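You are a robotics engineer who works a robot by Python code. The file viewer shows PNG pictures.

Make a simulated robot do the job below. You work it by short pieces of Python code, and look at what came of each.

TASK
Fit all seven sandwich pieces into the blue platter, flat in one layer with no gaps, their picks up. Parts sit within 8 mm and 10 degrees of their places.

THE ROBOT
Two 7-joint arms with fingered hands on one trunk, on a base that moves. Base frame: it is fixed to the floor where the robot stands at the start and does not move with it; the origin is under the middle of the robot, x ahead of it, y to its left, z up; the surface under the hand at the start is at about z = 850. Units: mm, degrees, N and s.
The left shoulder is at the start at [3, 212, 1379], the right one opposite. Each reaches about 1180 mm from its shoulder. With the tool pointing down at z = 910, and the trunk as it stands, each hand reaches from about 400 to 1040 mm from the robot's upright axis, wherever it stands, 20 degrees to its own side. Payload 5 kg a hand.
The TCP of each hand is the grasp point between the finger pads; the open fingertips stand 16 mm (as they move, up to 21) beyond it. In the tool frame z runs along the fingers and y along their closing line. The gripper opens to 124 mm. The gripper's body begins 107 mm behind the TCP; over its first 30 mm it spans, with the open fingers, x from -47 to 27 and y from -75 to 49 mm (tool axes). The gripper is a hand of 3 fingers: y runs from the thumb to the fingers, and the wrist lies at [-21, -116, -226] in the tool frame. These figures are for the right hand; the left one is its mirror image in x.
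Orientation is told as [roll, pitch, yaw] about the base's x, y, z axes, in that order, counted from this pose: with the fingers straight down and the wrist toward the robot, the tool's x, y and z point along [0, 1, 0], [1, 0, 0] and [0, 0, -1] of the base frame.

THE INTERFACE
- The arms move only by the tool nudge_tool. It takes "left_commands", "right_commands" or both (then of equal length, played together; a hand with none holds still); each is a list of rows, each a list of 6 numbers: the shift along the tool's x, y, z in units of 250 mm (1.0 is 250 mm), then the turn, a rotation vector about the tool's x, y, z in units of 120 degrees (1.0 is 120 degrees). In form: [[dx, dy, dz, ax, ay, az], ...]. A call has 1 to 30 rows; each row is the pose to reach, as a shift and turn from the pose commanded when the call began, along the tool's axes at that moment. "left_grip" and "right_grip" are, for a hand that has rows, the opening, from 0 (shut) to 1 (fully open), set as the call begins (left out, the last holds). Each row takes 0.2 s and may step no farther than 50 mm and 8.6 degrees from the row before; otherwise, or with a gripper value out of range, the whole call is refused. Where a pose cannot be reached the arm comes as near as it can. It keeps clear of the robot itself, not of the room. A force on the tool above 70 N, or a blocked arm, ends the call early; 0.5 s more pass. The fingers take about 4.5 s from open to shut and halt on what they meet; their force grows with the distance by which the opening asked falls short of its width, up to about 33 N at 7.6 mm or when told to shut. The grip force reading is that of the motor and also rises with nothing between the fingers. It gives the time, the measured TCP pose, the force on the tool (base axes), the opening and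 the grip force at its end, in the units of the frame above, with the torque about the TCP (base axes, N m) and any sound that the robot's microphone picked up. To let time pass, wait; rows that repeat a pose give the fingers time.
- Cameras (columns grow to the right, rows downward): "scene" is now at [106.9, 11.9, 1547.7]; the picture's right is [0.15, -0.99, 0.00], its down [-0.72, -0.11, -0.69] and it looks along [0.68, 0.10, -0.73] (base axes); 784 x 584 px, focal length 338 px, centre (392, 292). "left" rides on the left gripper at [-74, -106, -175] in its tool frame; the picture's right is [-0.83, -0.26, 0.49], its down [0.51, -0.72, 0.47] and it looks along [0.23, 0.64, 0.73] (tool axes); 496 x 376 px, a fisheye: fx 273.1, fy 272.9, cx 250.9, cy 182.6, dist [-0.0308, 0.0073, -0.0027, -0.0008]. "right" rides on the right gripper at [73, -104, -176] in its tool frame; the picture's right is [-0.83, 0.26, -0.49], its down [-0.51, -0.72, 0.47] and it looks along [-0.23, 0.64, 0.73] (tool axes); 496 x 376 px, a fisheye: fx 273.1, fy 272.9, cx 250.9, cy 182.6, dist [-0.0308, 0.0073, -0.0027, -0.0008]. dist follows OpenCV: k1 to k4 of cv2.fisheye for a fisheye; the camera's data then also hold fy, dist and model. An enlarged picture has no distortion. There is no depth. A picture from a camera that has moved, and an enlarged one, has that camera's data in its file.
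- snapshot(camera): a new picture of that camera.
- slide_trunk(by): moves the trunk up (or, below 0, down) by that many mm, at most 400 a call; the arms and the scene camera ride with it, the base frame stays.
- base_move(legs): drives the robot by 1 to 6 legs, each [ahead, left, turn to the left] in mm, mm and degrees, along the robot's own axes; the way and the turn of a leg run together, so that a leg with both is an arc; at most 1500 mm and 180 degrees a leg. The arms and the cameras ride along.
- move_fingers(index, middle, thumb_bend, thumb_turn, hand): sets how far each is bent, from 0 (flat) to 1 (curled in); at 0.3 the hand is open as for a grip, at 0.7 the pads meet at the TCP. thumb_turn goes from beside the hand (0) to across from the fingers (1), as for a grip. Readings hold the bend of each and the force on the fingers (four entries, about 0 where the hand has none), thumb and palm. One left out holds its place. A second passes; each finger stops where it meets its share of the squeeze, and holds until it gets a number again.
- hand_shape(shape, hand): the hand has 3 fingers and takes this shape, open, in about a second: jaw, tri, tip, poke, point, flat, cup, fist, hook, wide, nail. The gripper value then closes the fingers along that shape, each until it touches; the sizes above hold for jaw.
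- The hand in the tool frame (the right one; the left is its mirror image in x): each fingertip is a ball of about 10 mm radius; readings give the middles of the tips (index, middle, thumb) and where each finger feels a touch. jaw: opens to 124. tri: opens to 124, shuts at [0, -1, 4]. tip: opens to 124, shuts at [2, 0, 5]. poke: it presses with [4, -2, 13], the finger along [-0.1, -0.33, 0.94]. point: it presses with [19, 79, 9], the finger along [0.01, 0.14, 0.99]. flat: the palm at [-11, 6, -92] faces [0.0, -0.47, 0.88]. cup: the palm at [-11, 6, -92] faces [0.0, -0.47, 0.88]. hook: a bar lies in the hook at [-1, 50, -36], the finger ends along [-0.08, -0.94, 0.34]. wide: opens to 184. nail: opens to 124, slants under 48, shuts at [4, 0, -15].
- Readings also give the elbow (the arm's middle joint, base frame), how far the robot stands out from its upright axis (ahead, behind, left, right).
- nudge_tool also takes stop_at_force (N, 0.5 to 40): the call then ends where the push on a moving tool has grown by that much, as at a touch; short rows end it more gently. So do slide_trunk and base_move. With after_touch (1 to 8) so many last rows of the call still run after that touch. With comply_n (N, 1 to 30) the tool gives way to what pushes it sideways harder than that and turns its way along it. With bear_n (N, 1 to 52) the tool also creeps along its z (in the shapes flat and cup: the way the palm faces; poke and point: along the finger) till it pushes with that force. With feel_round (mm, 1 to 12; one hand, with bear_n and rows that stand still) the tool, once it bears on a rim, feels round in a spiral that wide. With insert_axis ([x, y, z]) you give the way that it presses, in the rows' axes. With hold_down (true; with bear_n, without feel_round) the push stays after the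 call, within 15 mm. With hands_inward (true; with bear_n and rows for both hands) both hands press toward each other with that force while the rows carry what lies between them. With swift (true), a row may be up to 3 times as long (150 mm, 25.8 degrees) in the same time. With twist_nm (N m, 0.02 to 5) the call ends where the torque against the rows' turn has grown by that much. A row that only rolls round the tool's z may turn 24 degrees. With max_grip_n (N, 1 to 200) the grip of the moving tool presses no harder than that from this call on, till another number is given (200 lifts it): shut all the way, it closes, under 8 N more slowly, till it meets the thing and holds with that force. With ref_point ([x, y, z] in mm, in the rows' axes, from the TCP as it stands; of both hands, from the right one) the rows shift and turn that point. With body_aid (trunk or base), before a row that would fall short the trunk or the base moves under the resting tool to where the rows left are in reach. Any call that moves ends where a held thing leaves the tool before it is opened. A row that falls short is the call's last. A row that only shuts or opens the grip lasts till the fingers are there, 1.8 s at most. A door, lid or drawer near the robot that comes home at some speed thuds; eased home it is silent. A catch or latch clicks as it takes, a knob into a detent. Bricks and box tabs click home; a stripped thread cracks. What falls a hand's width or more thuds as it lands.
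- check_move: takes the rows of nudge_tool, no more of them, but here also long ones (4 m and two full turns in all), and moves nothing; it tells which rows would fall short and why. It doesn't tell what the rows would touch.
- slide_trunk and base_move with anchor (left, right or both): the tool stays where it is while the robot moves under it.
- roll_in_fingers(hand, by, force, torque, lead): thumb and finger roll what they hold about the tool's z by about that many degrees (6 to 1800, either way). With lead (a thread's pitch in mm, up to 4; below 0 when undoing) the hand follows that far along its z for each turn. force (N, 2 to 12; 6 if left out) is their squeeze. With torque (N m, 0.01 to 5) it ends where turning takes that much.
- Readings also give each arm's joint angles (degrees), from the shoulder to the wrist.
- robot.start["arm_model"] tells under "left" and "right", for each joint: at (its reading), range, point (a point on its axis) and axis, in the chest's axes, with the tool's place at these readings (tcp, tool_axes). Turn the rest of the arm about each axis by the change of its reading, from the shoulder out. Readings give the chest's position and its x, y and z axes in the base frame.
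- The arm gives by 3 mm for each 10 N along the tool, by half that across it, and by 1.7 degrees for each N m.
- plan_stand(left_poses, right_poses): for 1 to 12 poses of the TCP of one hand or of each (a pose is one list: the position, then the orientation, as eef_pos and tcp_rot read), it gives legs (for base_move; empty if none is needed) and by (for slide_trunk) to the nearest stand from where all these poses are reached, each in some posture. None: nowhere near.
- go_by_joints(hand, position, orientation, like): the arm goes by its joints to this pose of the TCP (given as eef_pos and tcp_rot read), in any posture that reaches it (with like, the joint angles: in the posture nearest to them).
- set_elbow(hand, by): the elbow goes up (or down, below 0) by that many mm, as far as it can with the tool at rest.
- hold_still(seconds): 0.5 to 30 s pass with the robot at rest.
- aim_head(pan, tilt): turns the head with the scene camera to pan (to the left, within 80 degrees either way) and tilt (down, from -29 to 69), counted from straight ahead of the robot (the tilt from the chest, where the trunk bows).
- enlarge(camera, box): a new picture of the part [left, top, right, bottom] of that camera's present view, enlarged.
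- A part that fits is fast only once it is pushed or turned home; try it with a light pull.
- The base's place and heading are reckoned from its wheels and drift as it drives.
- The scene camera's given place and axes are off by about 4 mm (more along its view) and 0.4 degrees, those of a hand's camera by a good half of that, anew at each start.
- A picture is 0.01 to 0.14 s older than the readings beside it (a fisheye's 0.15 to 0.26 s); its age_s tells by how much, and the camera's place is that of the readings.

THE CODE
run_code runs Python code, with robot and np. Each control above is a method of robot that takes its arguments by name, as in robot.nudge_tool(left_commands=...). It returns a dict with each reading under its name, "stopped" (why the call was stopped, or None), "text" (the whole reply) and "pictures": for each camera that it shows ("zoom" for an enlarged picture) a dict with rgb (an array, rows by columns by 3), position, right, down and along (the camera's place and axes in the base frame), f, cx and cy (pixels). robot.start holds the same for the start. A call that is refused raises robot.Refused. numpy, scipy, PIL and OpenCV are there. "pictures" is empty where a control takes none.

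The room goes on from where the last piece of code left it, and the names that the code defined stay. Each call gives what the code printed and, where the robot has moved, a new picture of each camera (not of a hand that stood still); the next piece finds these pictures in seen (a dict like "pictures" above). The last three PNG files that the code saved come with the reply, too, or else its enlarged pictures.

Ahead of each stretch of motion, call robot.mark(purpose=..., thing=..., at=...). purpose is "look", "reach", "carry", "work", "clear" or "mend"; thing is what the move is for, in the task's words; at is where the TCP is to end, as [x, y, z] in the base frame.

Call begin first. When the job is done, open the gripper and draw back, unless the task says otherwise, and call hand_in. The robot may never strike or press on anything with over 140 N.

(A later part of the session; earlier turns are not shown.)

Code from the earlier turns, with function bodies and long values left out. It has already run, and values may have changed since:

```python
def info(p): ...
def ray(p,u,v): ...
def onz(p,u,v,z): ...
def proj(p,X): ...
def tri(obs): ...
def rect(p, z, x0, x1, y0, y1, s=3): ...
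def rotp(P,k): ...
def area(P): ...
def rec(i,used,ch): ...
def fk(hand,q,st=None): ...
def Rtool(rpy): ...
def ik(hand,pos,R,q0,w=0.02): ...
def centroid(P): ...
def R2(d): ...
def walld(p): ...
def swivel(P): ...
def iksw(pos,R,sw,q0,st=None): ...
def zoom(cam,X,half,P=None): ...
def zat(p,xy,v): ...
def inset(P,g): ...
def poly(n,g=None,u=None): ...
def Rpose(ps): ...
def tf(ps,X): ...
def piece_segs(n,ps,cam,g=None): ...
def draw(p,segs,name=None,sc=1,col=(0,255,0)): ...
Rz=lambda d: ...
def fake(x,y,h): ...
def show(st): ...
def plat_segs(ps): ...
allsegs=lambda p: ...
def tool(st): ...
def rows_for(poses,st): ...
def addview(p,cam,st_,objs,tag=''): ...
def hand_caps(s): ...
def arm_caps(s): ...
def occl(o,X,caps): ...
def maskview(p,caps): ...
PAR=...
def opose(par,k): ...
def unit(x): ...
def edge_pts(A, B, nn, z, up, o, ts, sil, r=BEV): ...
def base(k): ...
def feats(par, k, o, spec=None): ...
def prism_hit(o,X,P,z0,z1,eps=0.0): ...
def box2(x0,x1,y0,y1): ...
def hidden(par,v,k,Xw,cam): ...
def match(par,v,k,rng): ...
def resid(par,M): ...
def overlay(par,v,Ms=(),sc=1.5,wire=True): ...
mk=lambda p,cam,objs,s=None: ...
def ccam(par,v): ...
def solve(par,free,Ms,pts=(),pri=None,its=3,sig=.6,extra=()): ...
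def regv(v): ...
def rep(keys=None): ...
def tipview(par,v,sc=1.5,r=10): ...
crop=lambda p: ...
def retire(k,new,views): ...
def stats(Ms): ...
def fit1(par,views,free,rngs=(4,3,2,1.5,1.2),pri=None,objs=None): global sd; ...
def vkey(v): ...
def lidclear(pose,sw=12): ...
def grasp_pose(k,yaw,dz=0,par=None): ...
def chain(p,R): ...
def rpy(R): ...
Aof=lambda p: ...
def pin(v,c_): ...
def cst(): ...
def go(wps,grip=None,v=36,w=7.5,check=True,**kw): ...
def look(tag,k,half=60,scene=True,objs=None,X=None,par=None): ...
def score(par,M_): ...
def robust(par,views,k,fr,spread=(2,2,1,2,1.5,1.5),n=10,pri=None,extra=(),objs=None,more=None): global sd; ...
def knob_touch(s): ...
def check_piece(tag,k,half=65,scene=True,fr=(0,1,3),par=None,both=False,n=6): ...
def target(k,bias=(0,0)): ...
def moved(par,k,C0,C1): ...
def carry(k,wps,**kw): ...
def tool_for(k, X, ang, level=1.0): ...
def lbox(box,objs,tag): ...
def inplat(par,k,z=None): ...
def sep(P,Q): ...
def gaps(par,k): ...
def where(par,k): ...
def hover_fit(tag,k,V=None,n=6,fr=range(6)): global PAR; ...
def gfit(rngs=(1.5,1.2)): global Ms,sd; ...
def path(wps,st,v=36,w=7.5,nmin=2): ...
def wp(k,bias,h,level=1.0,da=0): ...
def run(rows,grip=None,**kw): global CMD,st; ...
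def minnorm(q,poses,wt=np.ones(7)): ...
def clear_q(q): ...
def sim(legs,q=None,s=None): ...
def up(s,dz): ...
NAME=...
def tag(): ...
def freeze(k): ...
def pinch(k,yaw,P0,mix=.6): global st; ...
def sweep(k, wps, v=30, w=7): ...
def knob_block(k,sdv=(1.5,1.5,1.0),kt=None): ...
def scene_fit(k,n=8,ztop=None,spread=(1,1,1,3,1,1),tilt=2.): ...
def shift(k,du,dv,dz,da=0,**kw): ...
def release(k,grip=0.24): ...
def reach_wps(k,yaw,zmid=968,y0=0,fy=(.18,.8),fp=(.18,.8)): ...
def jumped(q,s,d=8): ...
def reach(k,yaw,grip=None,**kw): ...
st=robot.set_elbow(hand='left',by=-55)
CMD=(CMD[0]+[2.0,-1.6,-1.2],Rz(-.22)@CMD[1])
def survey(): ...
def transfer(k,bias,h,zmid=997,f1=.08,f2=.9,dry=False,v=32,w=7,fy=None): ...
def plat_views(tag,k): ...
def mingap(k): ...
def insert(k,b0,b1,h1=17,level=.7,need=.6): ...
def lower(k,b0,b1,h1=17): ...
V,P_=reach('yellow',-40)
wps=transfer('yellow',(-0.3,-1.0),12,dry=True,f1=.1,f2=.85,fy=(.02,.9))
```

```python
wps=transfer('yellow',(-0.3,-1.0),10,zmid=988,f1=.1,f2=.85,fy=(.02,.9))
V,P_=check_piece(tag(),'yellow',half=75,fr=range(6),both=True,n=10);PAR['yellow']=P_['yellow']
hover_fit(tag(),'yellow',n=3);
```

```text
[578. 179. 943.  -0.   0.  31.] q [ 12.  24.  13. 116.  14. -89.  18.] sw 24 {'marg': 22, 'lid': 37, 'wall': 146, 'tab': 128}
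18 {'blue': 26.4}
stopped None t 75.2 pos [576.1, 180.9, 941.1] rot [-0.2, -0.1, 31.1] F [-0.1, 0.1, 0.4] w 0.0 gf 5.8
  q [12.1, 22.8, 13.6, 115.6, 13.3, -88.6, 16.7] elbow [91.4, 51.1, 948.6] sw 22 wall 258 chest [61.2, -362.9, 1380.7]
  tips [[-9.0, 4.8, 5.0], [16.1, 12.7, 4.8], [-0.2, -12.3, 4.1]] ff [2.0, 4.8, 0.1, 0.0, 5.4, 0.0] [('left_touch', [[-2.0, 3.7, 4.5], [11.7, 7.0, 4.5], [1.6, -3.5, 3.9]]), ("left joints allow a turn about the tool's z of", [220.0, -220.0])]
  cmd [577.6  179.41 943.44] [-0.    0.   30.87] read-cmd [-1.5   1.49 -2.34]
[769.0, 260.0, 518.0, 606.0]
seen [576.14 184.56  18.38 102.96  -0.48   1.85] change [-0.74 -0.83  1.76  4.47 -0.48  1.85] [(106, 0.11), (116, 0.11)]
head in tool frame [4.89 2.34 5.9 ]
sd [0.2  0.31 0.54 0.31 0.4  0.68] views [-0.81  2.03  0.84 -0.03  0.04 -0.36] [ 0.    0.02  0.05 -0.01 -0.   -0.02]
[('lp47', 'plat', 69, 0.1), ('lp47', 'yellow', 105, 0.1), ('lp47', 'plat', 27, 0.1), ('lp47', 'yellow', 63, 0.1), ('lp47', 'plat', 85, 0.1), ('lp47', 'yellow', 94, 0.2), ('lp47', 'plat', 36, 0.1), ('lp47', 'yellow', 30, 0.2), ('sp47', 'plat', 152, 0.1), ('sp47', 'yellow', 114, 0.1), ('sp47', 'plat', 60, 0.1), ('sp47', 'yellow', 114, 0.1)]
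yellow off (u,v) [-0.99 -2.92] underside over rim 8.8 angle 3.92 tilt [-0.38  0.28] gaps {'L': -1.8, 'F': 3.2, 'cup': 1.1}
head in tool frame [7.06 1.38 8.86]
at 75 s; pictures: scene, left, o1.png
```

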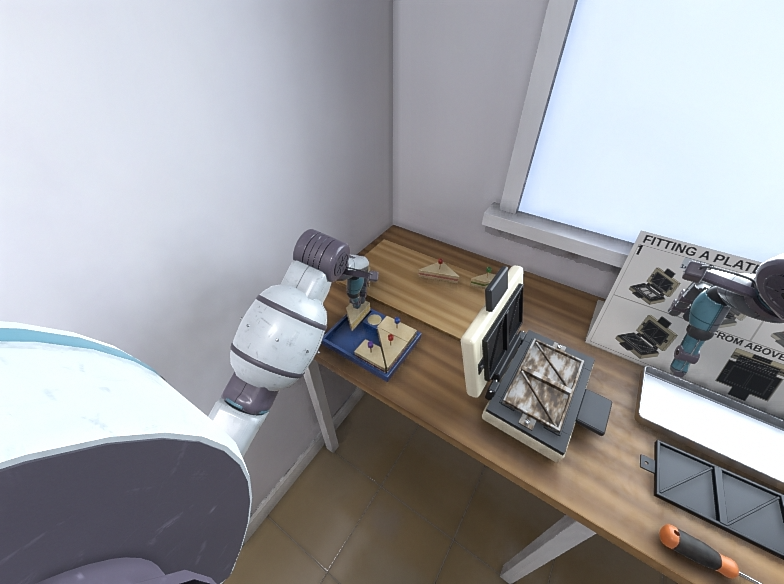

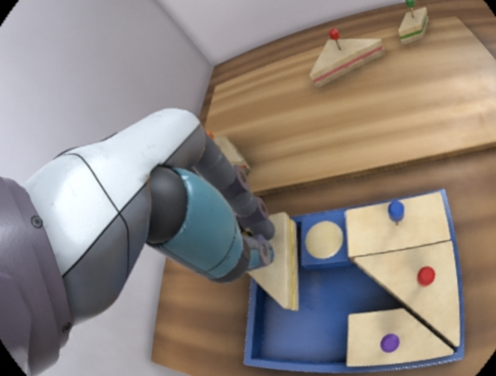

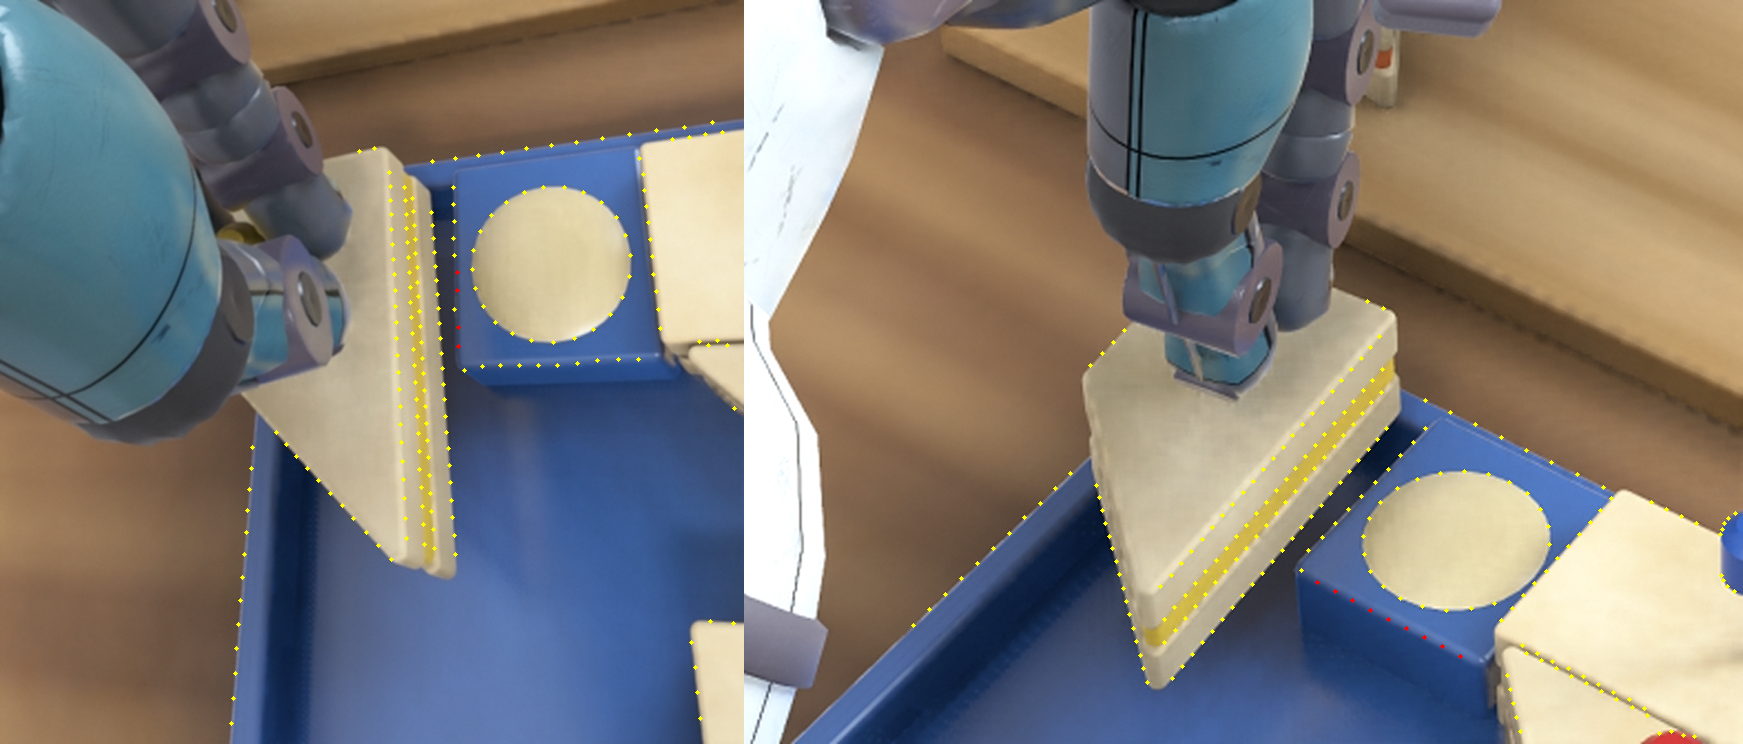

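```python
carry('yellow',[wp('yellow',(-0.5,-1.5),6.5,0)],w=4)
hover_fit(tag(),'yellow',n=3);
```

```text
stopped None t 76.3 pos [577.9, 179.8, 940.7] rot [0.1, -0.1, 27.2] F [1.4, -0.1, -0.4] w 0.0 gf 5.7
  q [11.7, 23.8, 13.8, 115.1, 16.4, -87.4, 13.7] elbow [88.4, 55.8, 951.8] sw 24 wall 253 chest [61.3, -362.8, 1380.7]
  tips [[-9.0, 4.8, 5.0], [16.1, 12.7, 4.8], [-0.2, -12.3, 4.1]] ff [2.0, 4.8, 0.0, 0.0, 5.5, 0.0] [('left_touch', [[-1.7, 3.5, 4.8], [10.5, 6.9, 4.8], [1.3, -3.9, 4.4]]), ("left joints allow a turn about the tool's z of", [220.0, -220.0])]
  cmd [578.6  178.99 941.16] [-0.03 -0.01 26.95] read-cmd [-0.7   0.81 -0.46]
sd [0.21 0.28 0.48 0.28 0.38 0.58] views [-0.91  1.61  0.78  0.   -0.13 -0.25] [-0.04  0.02  0.13 -0.01 -0.   -0.03]
[('lp48', 'plat', 68, 0.1), ('lp48', 'yellow', 105, 0.1), ('lp48', 'plat', 27, 0.1), ('lp48', 'yellow', 63, 0.1), ('lp48', 'plat', 84, 0.1), ('lp48', 'yellow', 94, 0.2), ('lp48', 'plat', 31, 0.1), ('lp48', 'yellow', 29, 0.1), ('sp48', 'plat', 159, 0.1), ('sp48', 'yellow', 114, 0.1), ('sp48', 'plat', 65, 0.1), ('sp48', 'yellow', 114, 0.1)]
yellow off (u,v) [-1.28 -1.4 ] underside over rim 7.3 angle 0.19 tilt [-0.11  0.85] gaps {'L': 0.3, 'F': 3.0, 'cup': 1.9}
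head in tool frame [7.28 2.1  8.06]
at 76 s; pictures: scene, left, o1.png
```

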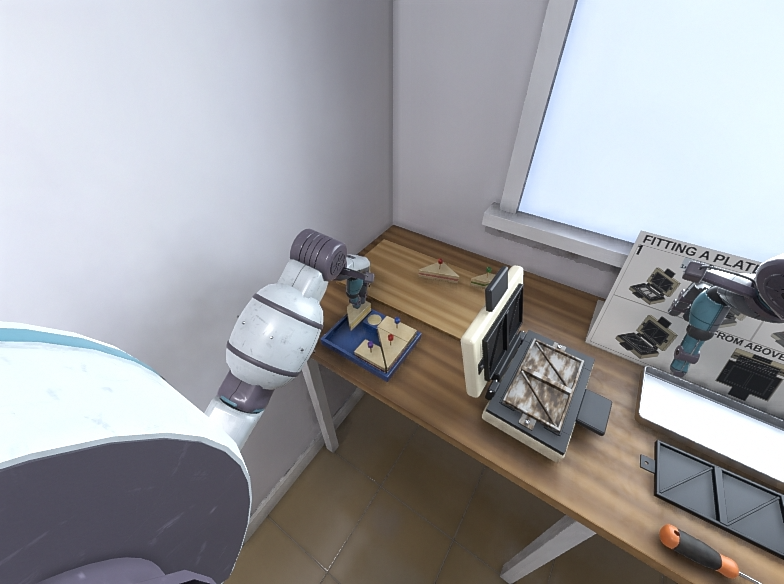

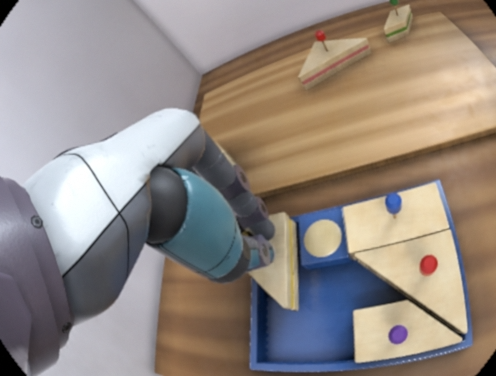

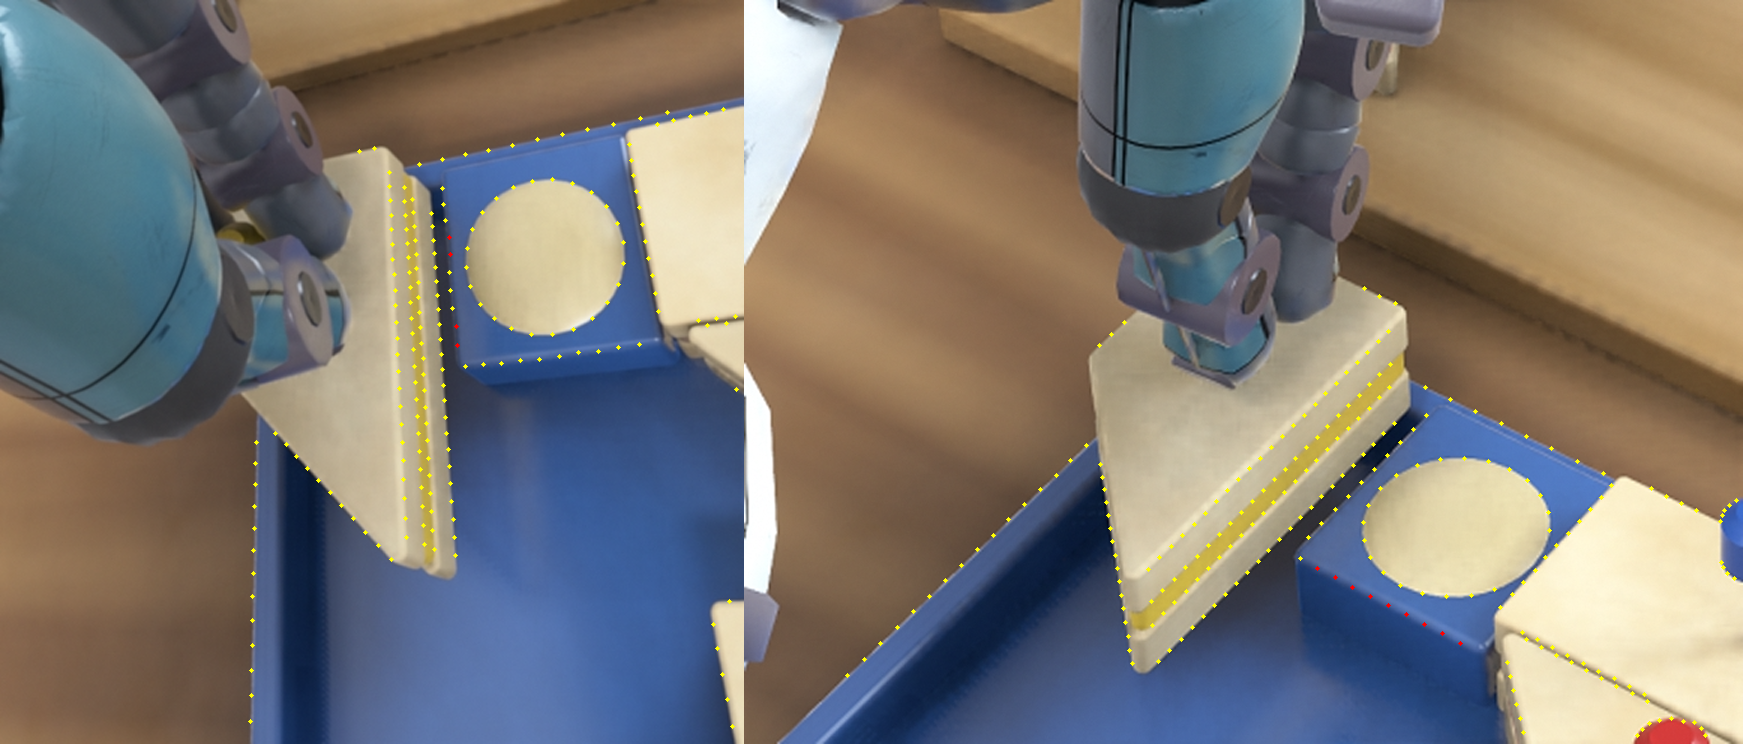

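```python
k='yellow'
carry(k,[wp(k,(-0.9,-1.4),4,0),wp(k,(-0.5,-1.2),1,0),wp(k,(-0.5,-1.0),-3,0),wp(k,(-0.8,0.8),-10,0),wp(k,(-0.8,0.8),-12.8,0)],v=4.5,stop_at_force=3)
hover_fit(tag(),k,n=3);
```

```text
stopped None t 78.3 pos [580.7, 179.7, 919.7] rot [0.0, -0.2, 26.7] F [-1.5, 0.6, 0.1] w 0.0 gf 3.8
  q [10.9, 22.7, 13.7, 113.5, 15.8, -84.9, 12.6] elbow [82.6, 50.2, 943.5] sw 23 wall 257 chest [61.1, -363.0, 1380.8]
  tips [[-9.0, 4.8, 5.0], [16.1, 12.7, 4.8], [0.0, -12.0, 3.7]] ff [1.5, 5.5, 0.1, 0.0, 5.5, 0.0] [('left_touch', [[-1.7, 2.4, 5.0], [10.9, 6.9, 4.6], [3.3, -4.0, 4.3]]), ("left joints allow a turn about the tool's z of", [220.0, -220.0])]
  cmd [580.83 178.83 921.05] [-0.03 -0.01 26.76] read-cmd [-0.13  0.87 -1.35]
sd [0.21 0.31 0.53 0.29 0.44 0.62] views [-0.31  1.97  0.39  0.14  0.08 -0.06] [ 0.01 -0.01  0.11 -0.01 -0.   -0.02]
[('lp49', 'plat', 53, 0.11), ('lp49', 'yellow', 82, 0.1), ('lp49', 'plat', 27, 0.11), ('lp49', 'yellow', 58, 0.1), ('lp49', 'plat', 63, 0.1), ('lp49', 'yellow', 69, 0.2), ('lp49', 'plat', 24, 0.0), ('lp49', 'yellow', 18, 0.2), ('sp49', 'plat', 153, 0.1), ('sp49', 'yellow', 90, 0.2), ('sp49', 'plat', 62, 0.1), ('sp49', 'yellow', 90, 0.1)]
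yellow off (u,v) [0.62 0.79] underside over rim -11.9 angle 0.13 tilt [0.01 1.  ] gaps {'L': 2.2, 'F': 0.8, 'cup': 0.0}
head in tool frame [5.76 1.72 7.17]
at 78 s; pictures: scene, left, o1.png
```

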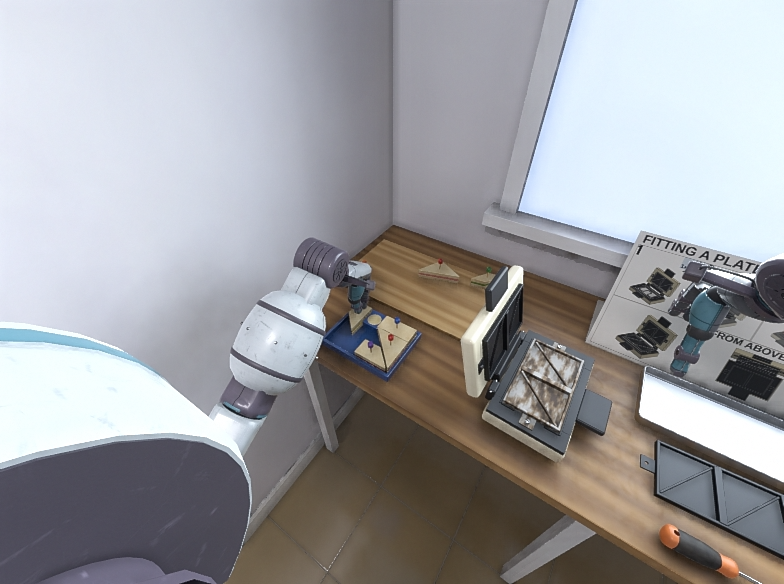

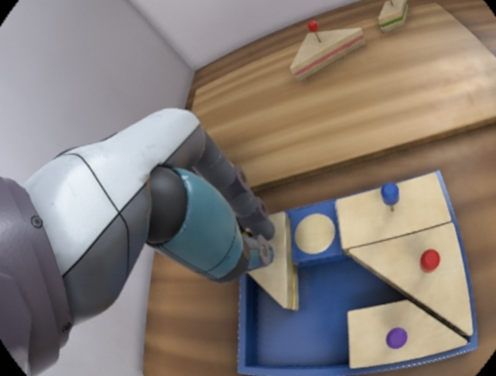

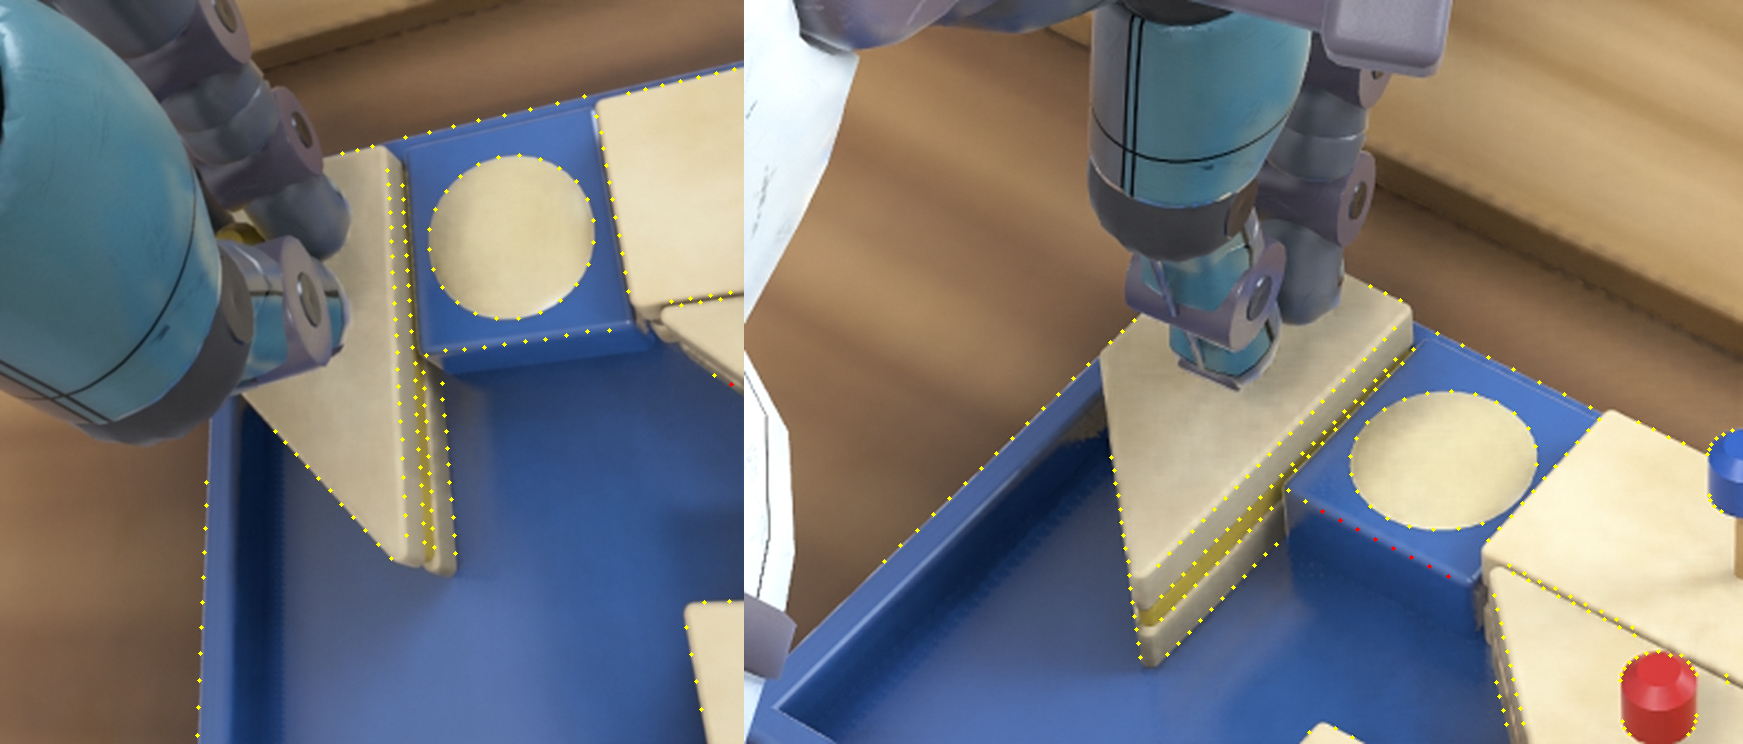

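```python
def offs(k):
    return ((tf(opose(PAR,k),[0,0,-PAR['pd'][2]])-target(k)[0])@Rpose(PAR['plat']))
shift(k,-1.5,0.2,-0.2,-0.2)
hover_fit(tag(),k,n=2)
o=offs(k)
if o[0]<0 and o[2]<-11:
    release(k,0.2);hover_fit(tag(),k,n=2)
```

```text
stopped None t 79.2 pos [580.6, 180.2, 919.6] rot [0.0, -0.2, 26.7] F [-1.2, 0.0, -0.4] w 1.1 gf 4.3
  q [11.0, 22.8, 13.8, 113.5, 15.9, -84.9, 12.6] elbow [83.6, 51.3, 944.8] sw 23 wall 256 chest [61.1, -362.9, 1380.7]
  tips [[-9.0, 4.8, 5.0], [15.2, 12.7, 5.1], [0.0, -12.0, 3.7]] ff [2.0, 5.2, 0.0, 0.0, 5.1, 0.1] [('left_touch', [[-1.0, 3.5, 5.6], [11.2, 7.7, 4.6], [3.2, -4.0, 4.2]]), ("left joints allow a turn about the tool's z of", [220.0, -220.0])]
  cmd [580.8  180.34 920.85] [-0.03 -0.01 26.56] read-cmd [-0.2  -0.14 -1.25]
sd [0.21 0.26 0.45 0.22 0.47 0.4 ] views [-0.42  1.16  0.35  0.07 -0.06 -0.23] [ 0.01 -0.01  0.15 -0.01  0.   -0.02]
[('lp50', 'plat', 62, 0.1), ('lp50', 'yellow', 83, 0.1), ('lp50', 'plat', 28, 0.0), ('lp50', 'yellow', 59, 0.1), ('lp50', 'plat', 72, 0.1), ('lp50', 'yellow', 70, 0.19), ('lp50', 'plat', 31, 0.1), ('lp50', 'yellow', 18, 0.1), ('sp50', 'plat', 155, 0.1), ('sp50', 'yellow', 91, 0.1), ('sp50', 'plat', 63, 0.1), ('sp50', 'yellow', 91, 0.1)]
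yellow off (u,v) [-1.28  0.63] underside over rim -12.2 angle -2.70 tilt [0.17 1.21] gaps {'L': -0.1, 'F': -0.2, 'cup': 0.2}
head in tool frame [6.02 1.6  7.23]
stopped None t 80.8 pos [580.8, 180.1, 919.5] rot [-0.1, -0.2, 26.7] F [-0.6, -0.4, -0.6] w 25.2 gf 0.0
  q [11.0, 22.8, 13.8, 113.4, 15.9, -84.9, 12.6] elbow [83.6, 51.3, 944.8] sw 23 wall 256 chest [61.2, -362.9, 1380.7]
  tips [[-9.3, 21.1, 5.0], [16.0, 22.3, 5.0], [-0.7, -23.3, 3.5]] ff [0.0, 0.0, 0.1, 0.0, 0.0, 0.1] [('left_mean force', [-0.2, 0.03, 0.11]), ('right_mean force', [-0.03, -0.08, -0.05]), ("left joints allow a turn about the tool's z of", [220.0, -220.0])]
  cmd [580.8  180.34 920.85] [-0.03 -0.01 26.56] read-cmd [-0.   -0.24 -1.35]
sd [0.23 0.27 0.47 0.2  0.42 0.34] views [-0.17  1.45  0.36  0.08 -0.06 -0.22] [-0.01  0.01  0.14 -0.01  0.   -0.02]
[('lp51', 'plat', 60, 0.11), ('lp51', 'yellow', 87, 0.1), ('lp51', 'plat', 26, 0.09), ('lp51', 'yellow', 58, 0.1), ('lp51', 'plat', 71, 0.1), ('lp51', 'yellow', 71, 0.1), ('lp51', 'plat', 31, 0.11), ('lp51', 'yellow', 23, 0.1), ('sp51', 'plat', 154, 0.1), ('sp51', 'yellow', 91, 0.1), ('sp51', 'plat', 62, 0.1), ('sp51', 'yellow', 91, 0.1)]
yellow off (u,v) [-1.18  0.71] underside over rim -12.7 angle -2.55 tilt [0.28 0.12] gaps {'L': 0.0, 'F': -0.2, 'cup': 0.2}
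head in tool frame [6.29 0.63 7.78]
at 81 s; pictures: scene, left, o1.png
```

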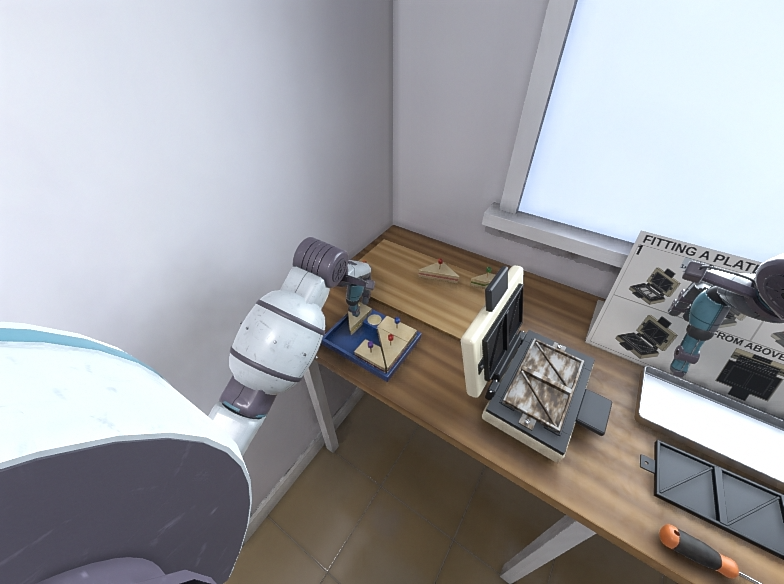

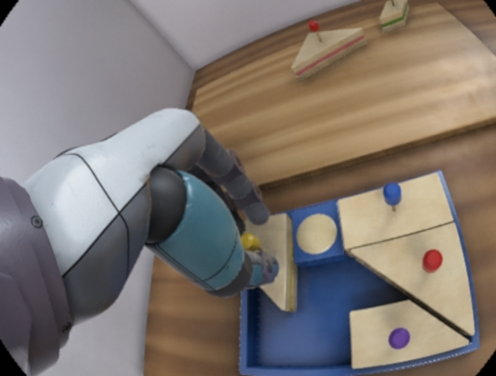

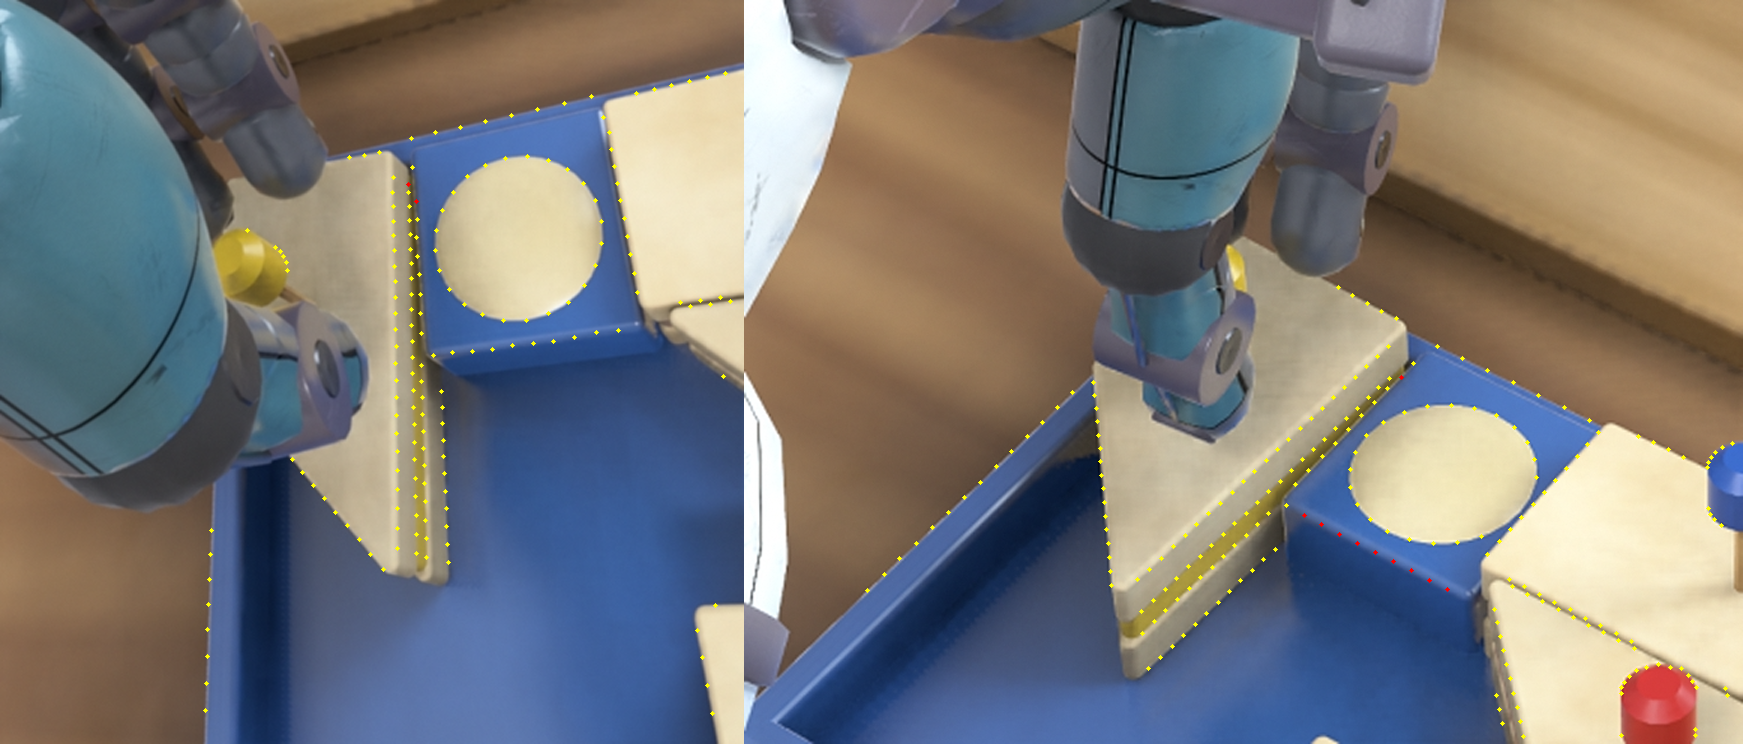

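```python
robot.mark(purpose='mend',thing=NAME[k],at=[float(x) for x in CMD[0]+[0,0,-1.5]])
r_=rows_for([(CMD[0]+[0,0,-1.5],CMD[1])],cst())
run(r_*2,0,max_grip_n=6)
for i in range(3):
    if st['left_finger forces'][4]>3.5: break
    st=robot.hold_still(seconds=0.7);show(st)
hover_fit(tag(),k,n=5);
```

```text
stopped None t 81.7 pos [580.7, 180.8, 919.0] rot [0.0, -0.2, 26.7] F [-0.1, 0.1, 1.1] w 2.4 gf 0.6
  q [10.9, 22.8, 13.8, 113.4, 15.9, -84.7, 12.5] elbow [82.5, 50.6, 944.8] sw 23 wall 257 chest [61.2, -362.9, 1380.8]
  tips [[-10.0, 12.0, 6.6], [16.2, 12.6, 6.1], [0.0, -13.8, 4.2]] ff [0.0, 1.8, 0.1, 0.1, 1.8, 0.1] [('left_touch', [None, [10.4, 6.7, 5.6], [4.0, -5.9, 3.9]]), ("left joints allow a turn about the tool's z of", [220.0, -220.0])]
  cmd [580.8  180.34 919.35] [-0.03 -0.01 26.56] read-cmd [-0.1   0.46 -0.35]
stopped None t 82.4 pos [580.6, 180.9, 918.8] rot [0.0, -0.2, 26.7] F [0.2, -0.3, 0.0] w 1.6 gf 3.7
  q [10.9, 22.8, 13.8, 113.4, 15.9, -84.7, 12.5] elbow [82.5, 50.6, 944.8] sw 23 wall 257 chest [61.2, -362.9, 1380.7]
  tips [[-8.2, 6.9, 3.5], [16.2, 12.6, 6.1], [-1.0, -12.3, 4.0]] ff [1.4, 4.6, 0.1, 0.0, 4.7, 0.1] [('left_mean force', [-0.16, 0.36, 0.26]), ('left_touch', [[-0.8, 4.6, 4.5], [9.8, 7.9, 4.7], [3.0, -4.5, 3.5]]), ('right_mean force', [0.13, 0.16, 0.16])]
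sd [0.21 0.3  0.53 0.29 0.43 0.62] views [-0.42  1.25  0.16  0.07 -0.04 -0.21] [-0.02  0.    0.13 -0.01  0.   -0.02]
[('lp52', 'plat', 62, 0.1), ('lp52', 'yellow', 82, 0.1), ('lp52', 'plat', 28, 0.09), ('lp52', 'yellow', 58, 0.1), ('lp52', 'plat', 71, 0.1), ('lp52', 'yellow', 69, 0.1), ('lp52', 'plat', 31, 0.01), ('lp52', 'yellow', 18, 0.1), ('sp52', 'plat', 155, 0.1), ('sp52', 'yellow', 90, 0.1), ('sp52', 'plat', 63, 0.1), ('sp52', 'yellow', 90, 0.1)]
yellow off (u,v) [-1.06  1.68] underside over rim -12.7 angle 0.59 tilt [-0.18  0.04] gaps {'L': 0.2, 'F': -0.2, 'cup': 1.6}
head in tool frame [6.32 1.64 6.29]
at 82 s; pictures: scene, left, o1.png
```

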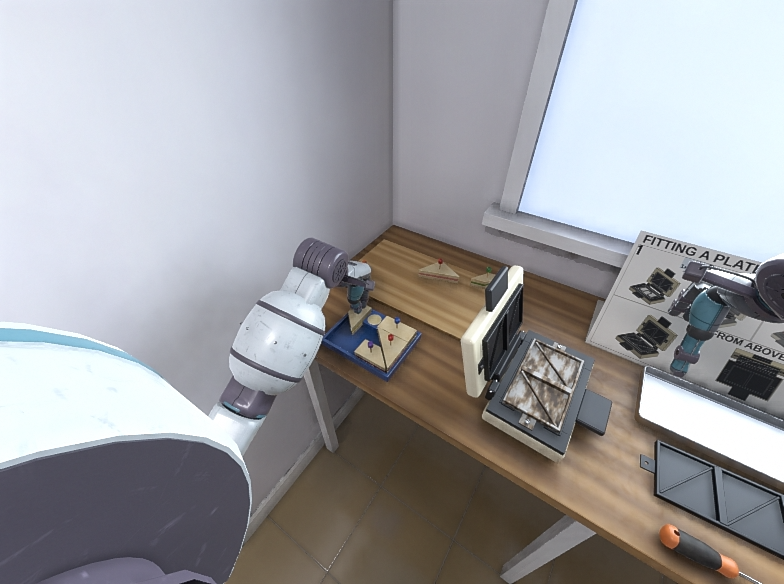

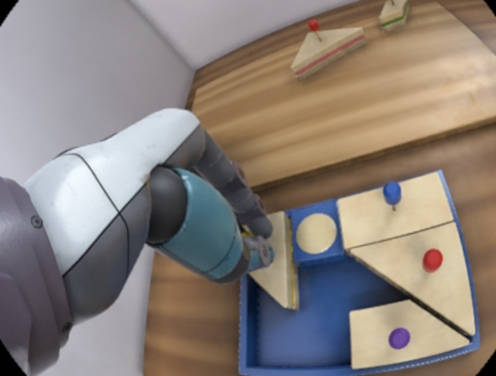

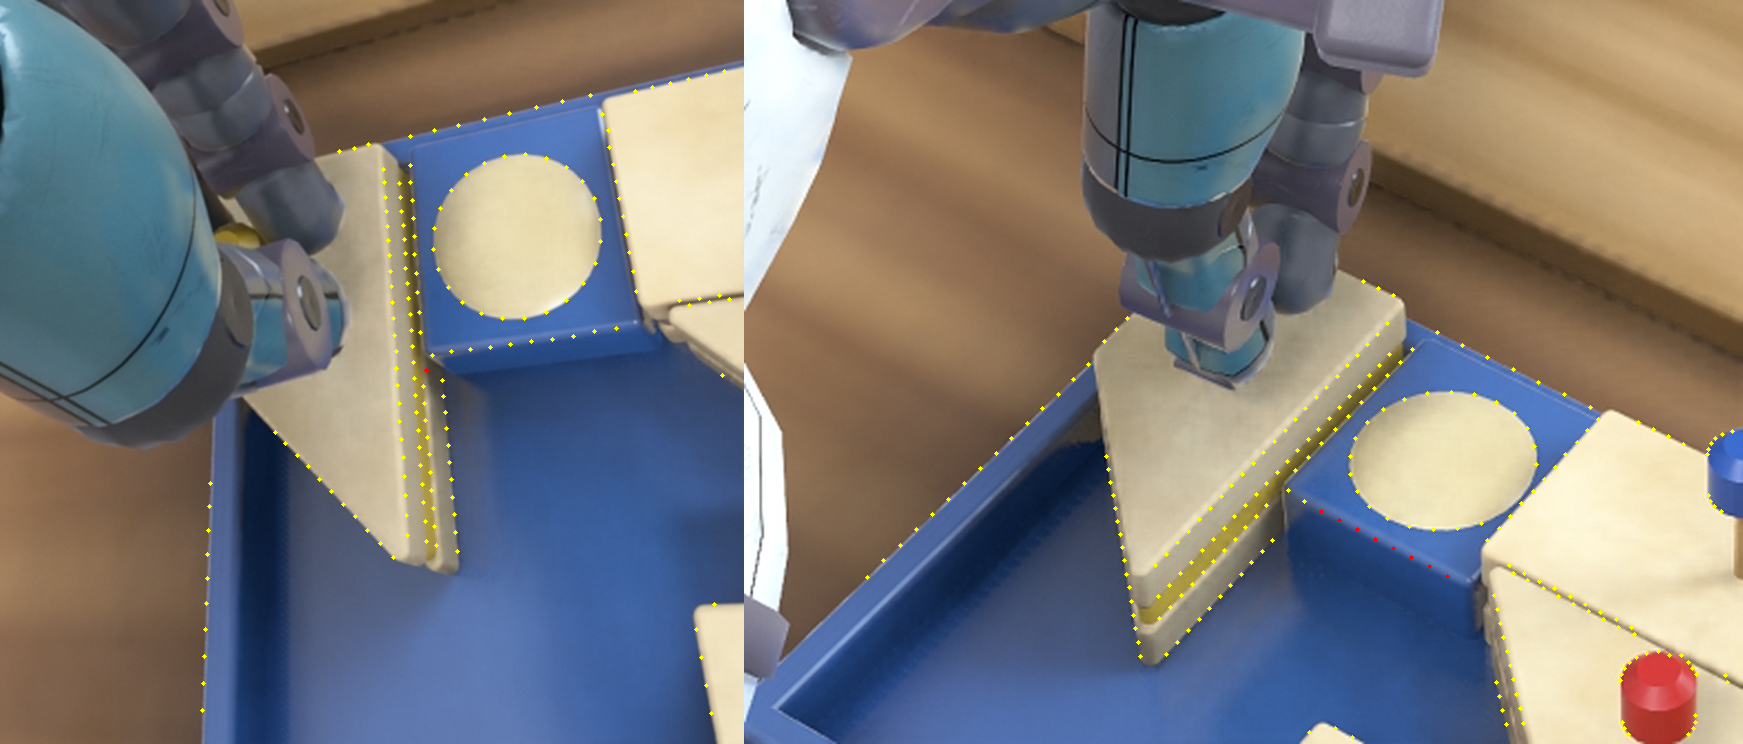

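```python
release(k,0.2);hover_fit(tag(),k,n=2)
for yaw in (-50,-60):
    w=reach_wps('red2',yaw,fy=(.05,.8))
    print(robot.check_move(left_commands=rows_for(path(w+[grasp_pose('red2',yaw)],cst()),cst()))['text'][:200])
    for d in (0,8):
        q,s=sim([w],jumped(st['left_joint angles'],cst(),d))
        X,ang=target('red2');y2=yaw+ang-PAR['red2'][3]-7
        sim([[grasp_pose('red2',yaw,75),[X[0],X[1],1000,0,0,y2],[X[0],X[1],920,0,0,y2]]],jumped(q,s,d),s)
```

```text
stopped None t 83.8 pos [580.7, 180.9, 918.8] rot [-0.1, -0.2, 26.7] F [-0.4, 0.6, 0.1] w 23.1 gf 0.1
  q [10.9, 22.8, 13.8, 113.4, 15.9, -84.7, 12.5] elbow [82.5, 50.6, 944.8] sw 23 wall 257 chest [61.2, -362.9, 1380.7]
  tips [[-8.6, 21.0, 5.4], [15.4, 22.4, 5.5], [0.2, -22.7, 4.0]] ff [0.0, 0.0, 0.0, 0.0, 0.0, 0.1] [('left_mean force', [-0.08, -0.07, 0.08]), ('right_mean force', [-0.23, 0.21, -0.04]), ("left joints allow a turn about the tool's z of", [220.0, -220.0])]
  cmd [580.8  180.34 919.35] [-0.03 -0.01 26.56] read-cmd [-0.1   0.56 -0.55]
sd [0.24 0.29 0.52 0.25 0.4  0.46] views [-0.42  1.25  0.23  0.07 -0.05 -0.22] [-0.02  0.01  0.14 -0.01  0.   -0.02]
[('lp53', 'plat', 60, 0.1), ('lp53', 'yellow', 85, 0.1), ('lp53', 'plat', 26, 0.09), ('lp53', 'yellow', 56, 0.1), ('lp53', 'plat', 71, 0.09), ('lp53', 'yellow', 69, 0.1), ('lp53', 'plat', 31, 0.1), ('lp53', 'yellow', 22, 0.1), ('sp53', 'plat', 155, 0.1), ('sp53', 'yellow', 88, 0.1), ('sp53', 'plat', 63, 0.1), ('sp53', 'yellow', 88, 0.1)]
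yellow off (u,v) [-1.16  1.59] underside over rim -12.7 angle 0.29 tilt [0.15 0.1 ] gaps {'L': 0.3, 'F': -0.0, 'cup': 1.8}
head in tool frame [6.12 1.5  6.27]
every row is in reach
left fingertips at the last pose, as now bent (base frame): [[876.0, 106.0, 919.0], [895.0, 121.0, 919.0], [854.0, 145.0, 920.0]]
[869. 126. 951.   0.   0. -50.] q [ 60.  23. -11.  46.  57. -84. -66.] sw 23 {'marg': 25, 'lid': 167, 'wall': 104, 'tab': 157}
[505. 169. 920.   0.   0.  60.] q [  5.  21.  11. 123.  -4. -98.  44.] sw 24 {'marg': 8, 'lid': 153, 'wall': 109, 'tab': 162}
[869. 126. 951.   0.   0. -50.] q [ 61.  25. -16.  46.  61. -82. -65.] sw 28 {'marg': 28, 'lid': 167, 'wall': 104, 'tab': 171}
[505. 169. 920.   0.   0.  60.] q [  3.  42.  -1. 123.   9. -97.  66.] sw 48 {'marg': 10, 'lid': 153, 'wall': 18, 'tab': 202}
every row is in reach
left fingertips at the last pose, as now bent (base frame): [[872.0, 106.0, 919.0], [893.0, 117.0, 919.0], [857.0, 148.0, 920.0]]
[869. 127. 951.   0.   0. -60.] q [ 65.  22. -13.  37.  59. -87. -78.] sw 24 {'marg': 25, 'lid': 170, 'wall': 96, 'tab': 160}
[505. 169. 920.   0.   0.  50.] q [  3.  23.  12. 124.   3. -93.  36.] sw 26 {'marg': 13, 'lid': 159, 'wall': 100, 'tab': 167}
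[869. 127. 951.   0.   0. -60.] q [ 66.  24. -18.  37.  64. -86. -78.] sw 29 {'marg': 28, 'lid': 170, 'wall': 96, 'tab': 174}
[505. 169. 920.   0.   0.  50.] q [  0.  45.   0. 124.  14. -90.  59.] sw 52 {'marg': 16, 'lid': 159, 'wall': 1, 'tab': 207}
at 84 s; pictures: scene, left, o1.png
```

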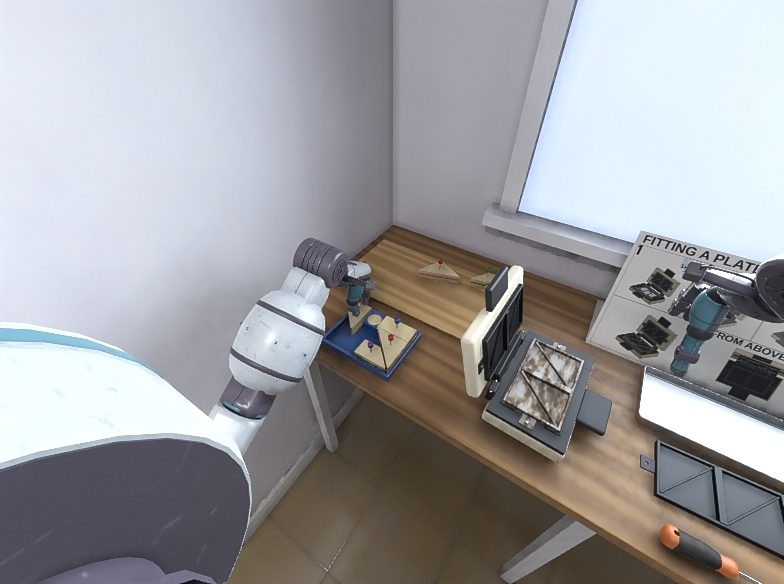

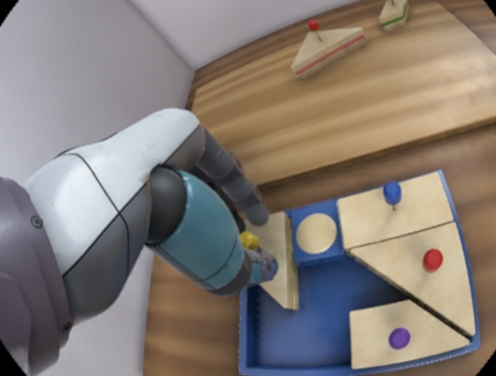

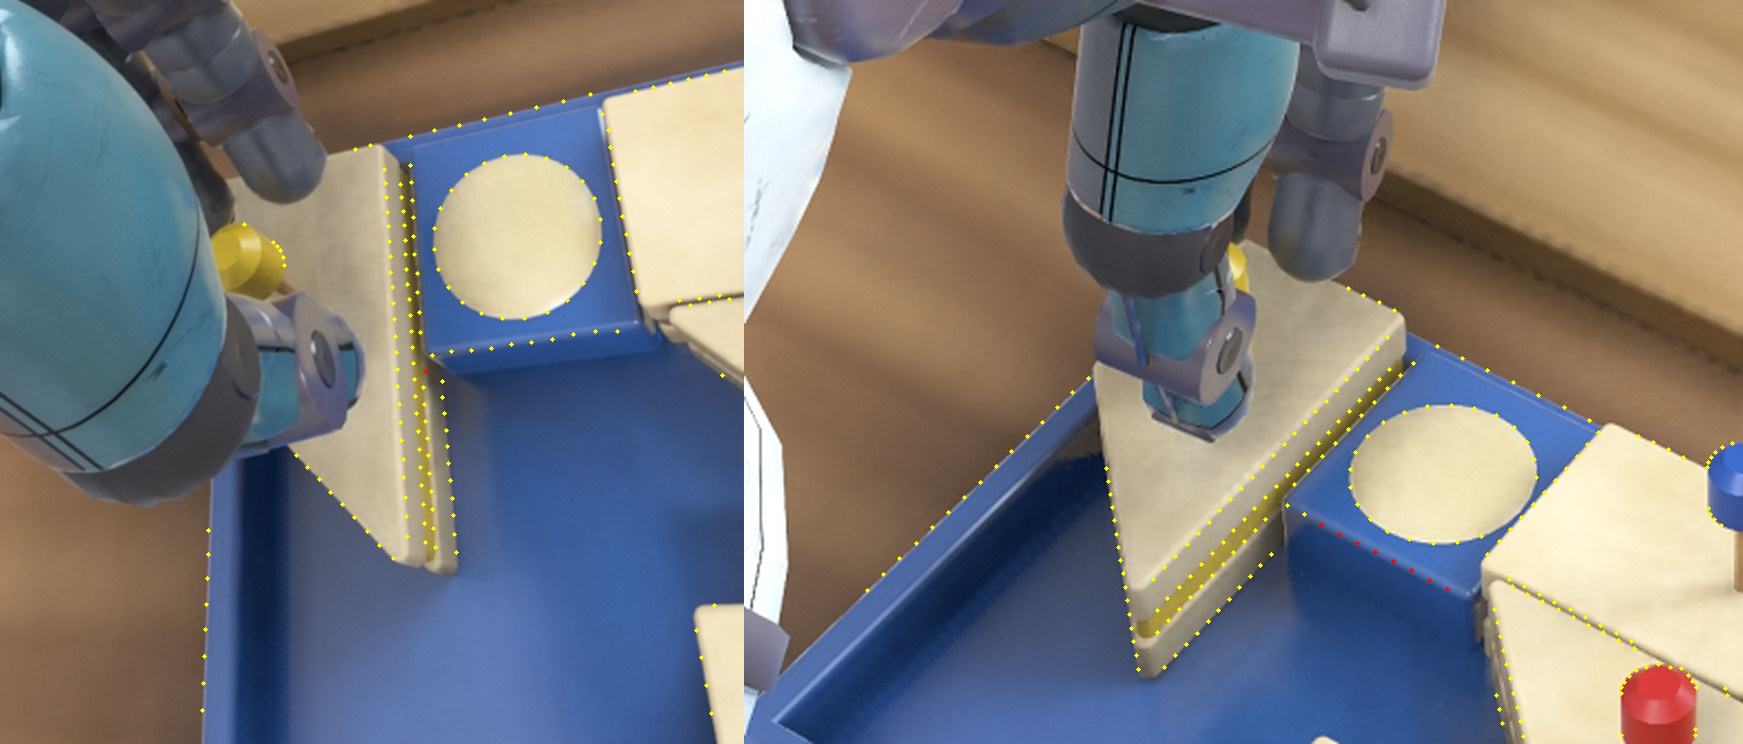

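```python
V,P_=reach('red2',-52,fy=(.05,.8))
```

```text
[869. 127. 951.   0.   0. -52.] q [ 61.  23. -12.  44.  57. -84. -69.] sw 23 {'marg': 25, 'lid': 168, 'wall': 103, 'tab': 158}
stopped None t 87.4 pos [868.8, 127.8, 950.7] rot [0.1, -0.2, -51.8] F [-0.3, 0.2, 0.1] w 23.4 gf 0.0
  q [61.3, 22.7, -11.5, 43.5, 57.4, -84.0, -69.3] elbow [395.2, 89.1, 1149.1] sw 23 wall 263 chest [61.3, -363.0, 1380.7]
  tips [[-8.3, 22.4, 4.7], [15.6, 21.9, 4.4], [0.2, -22.7, 4.0]] ff [0.1, 0.0, 0.0, 0.1, 0.1, 0.1] [("left joints allow a turn about the tool's z of", [20.0, -180.0])]
  cmd [868.8  126.58 950.67] [ -0.   0. -52.] read-cmd [0.   1.22 0.03]
[918.0, 260.0, 560.0, 606.0]
seen [873.05 126.61   0.   -18.59   0.     0.  ] change [-0.09 -1.72  0.   -0.58  0.    0.  ] [(104, 0.1)]
head in tool frame [ 3.37  2.59 31.5 ]
at 87 s; pictures: scene, left, o1.png
```

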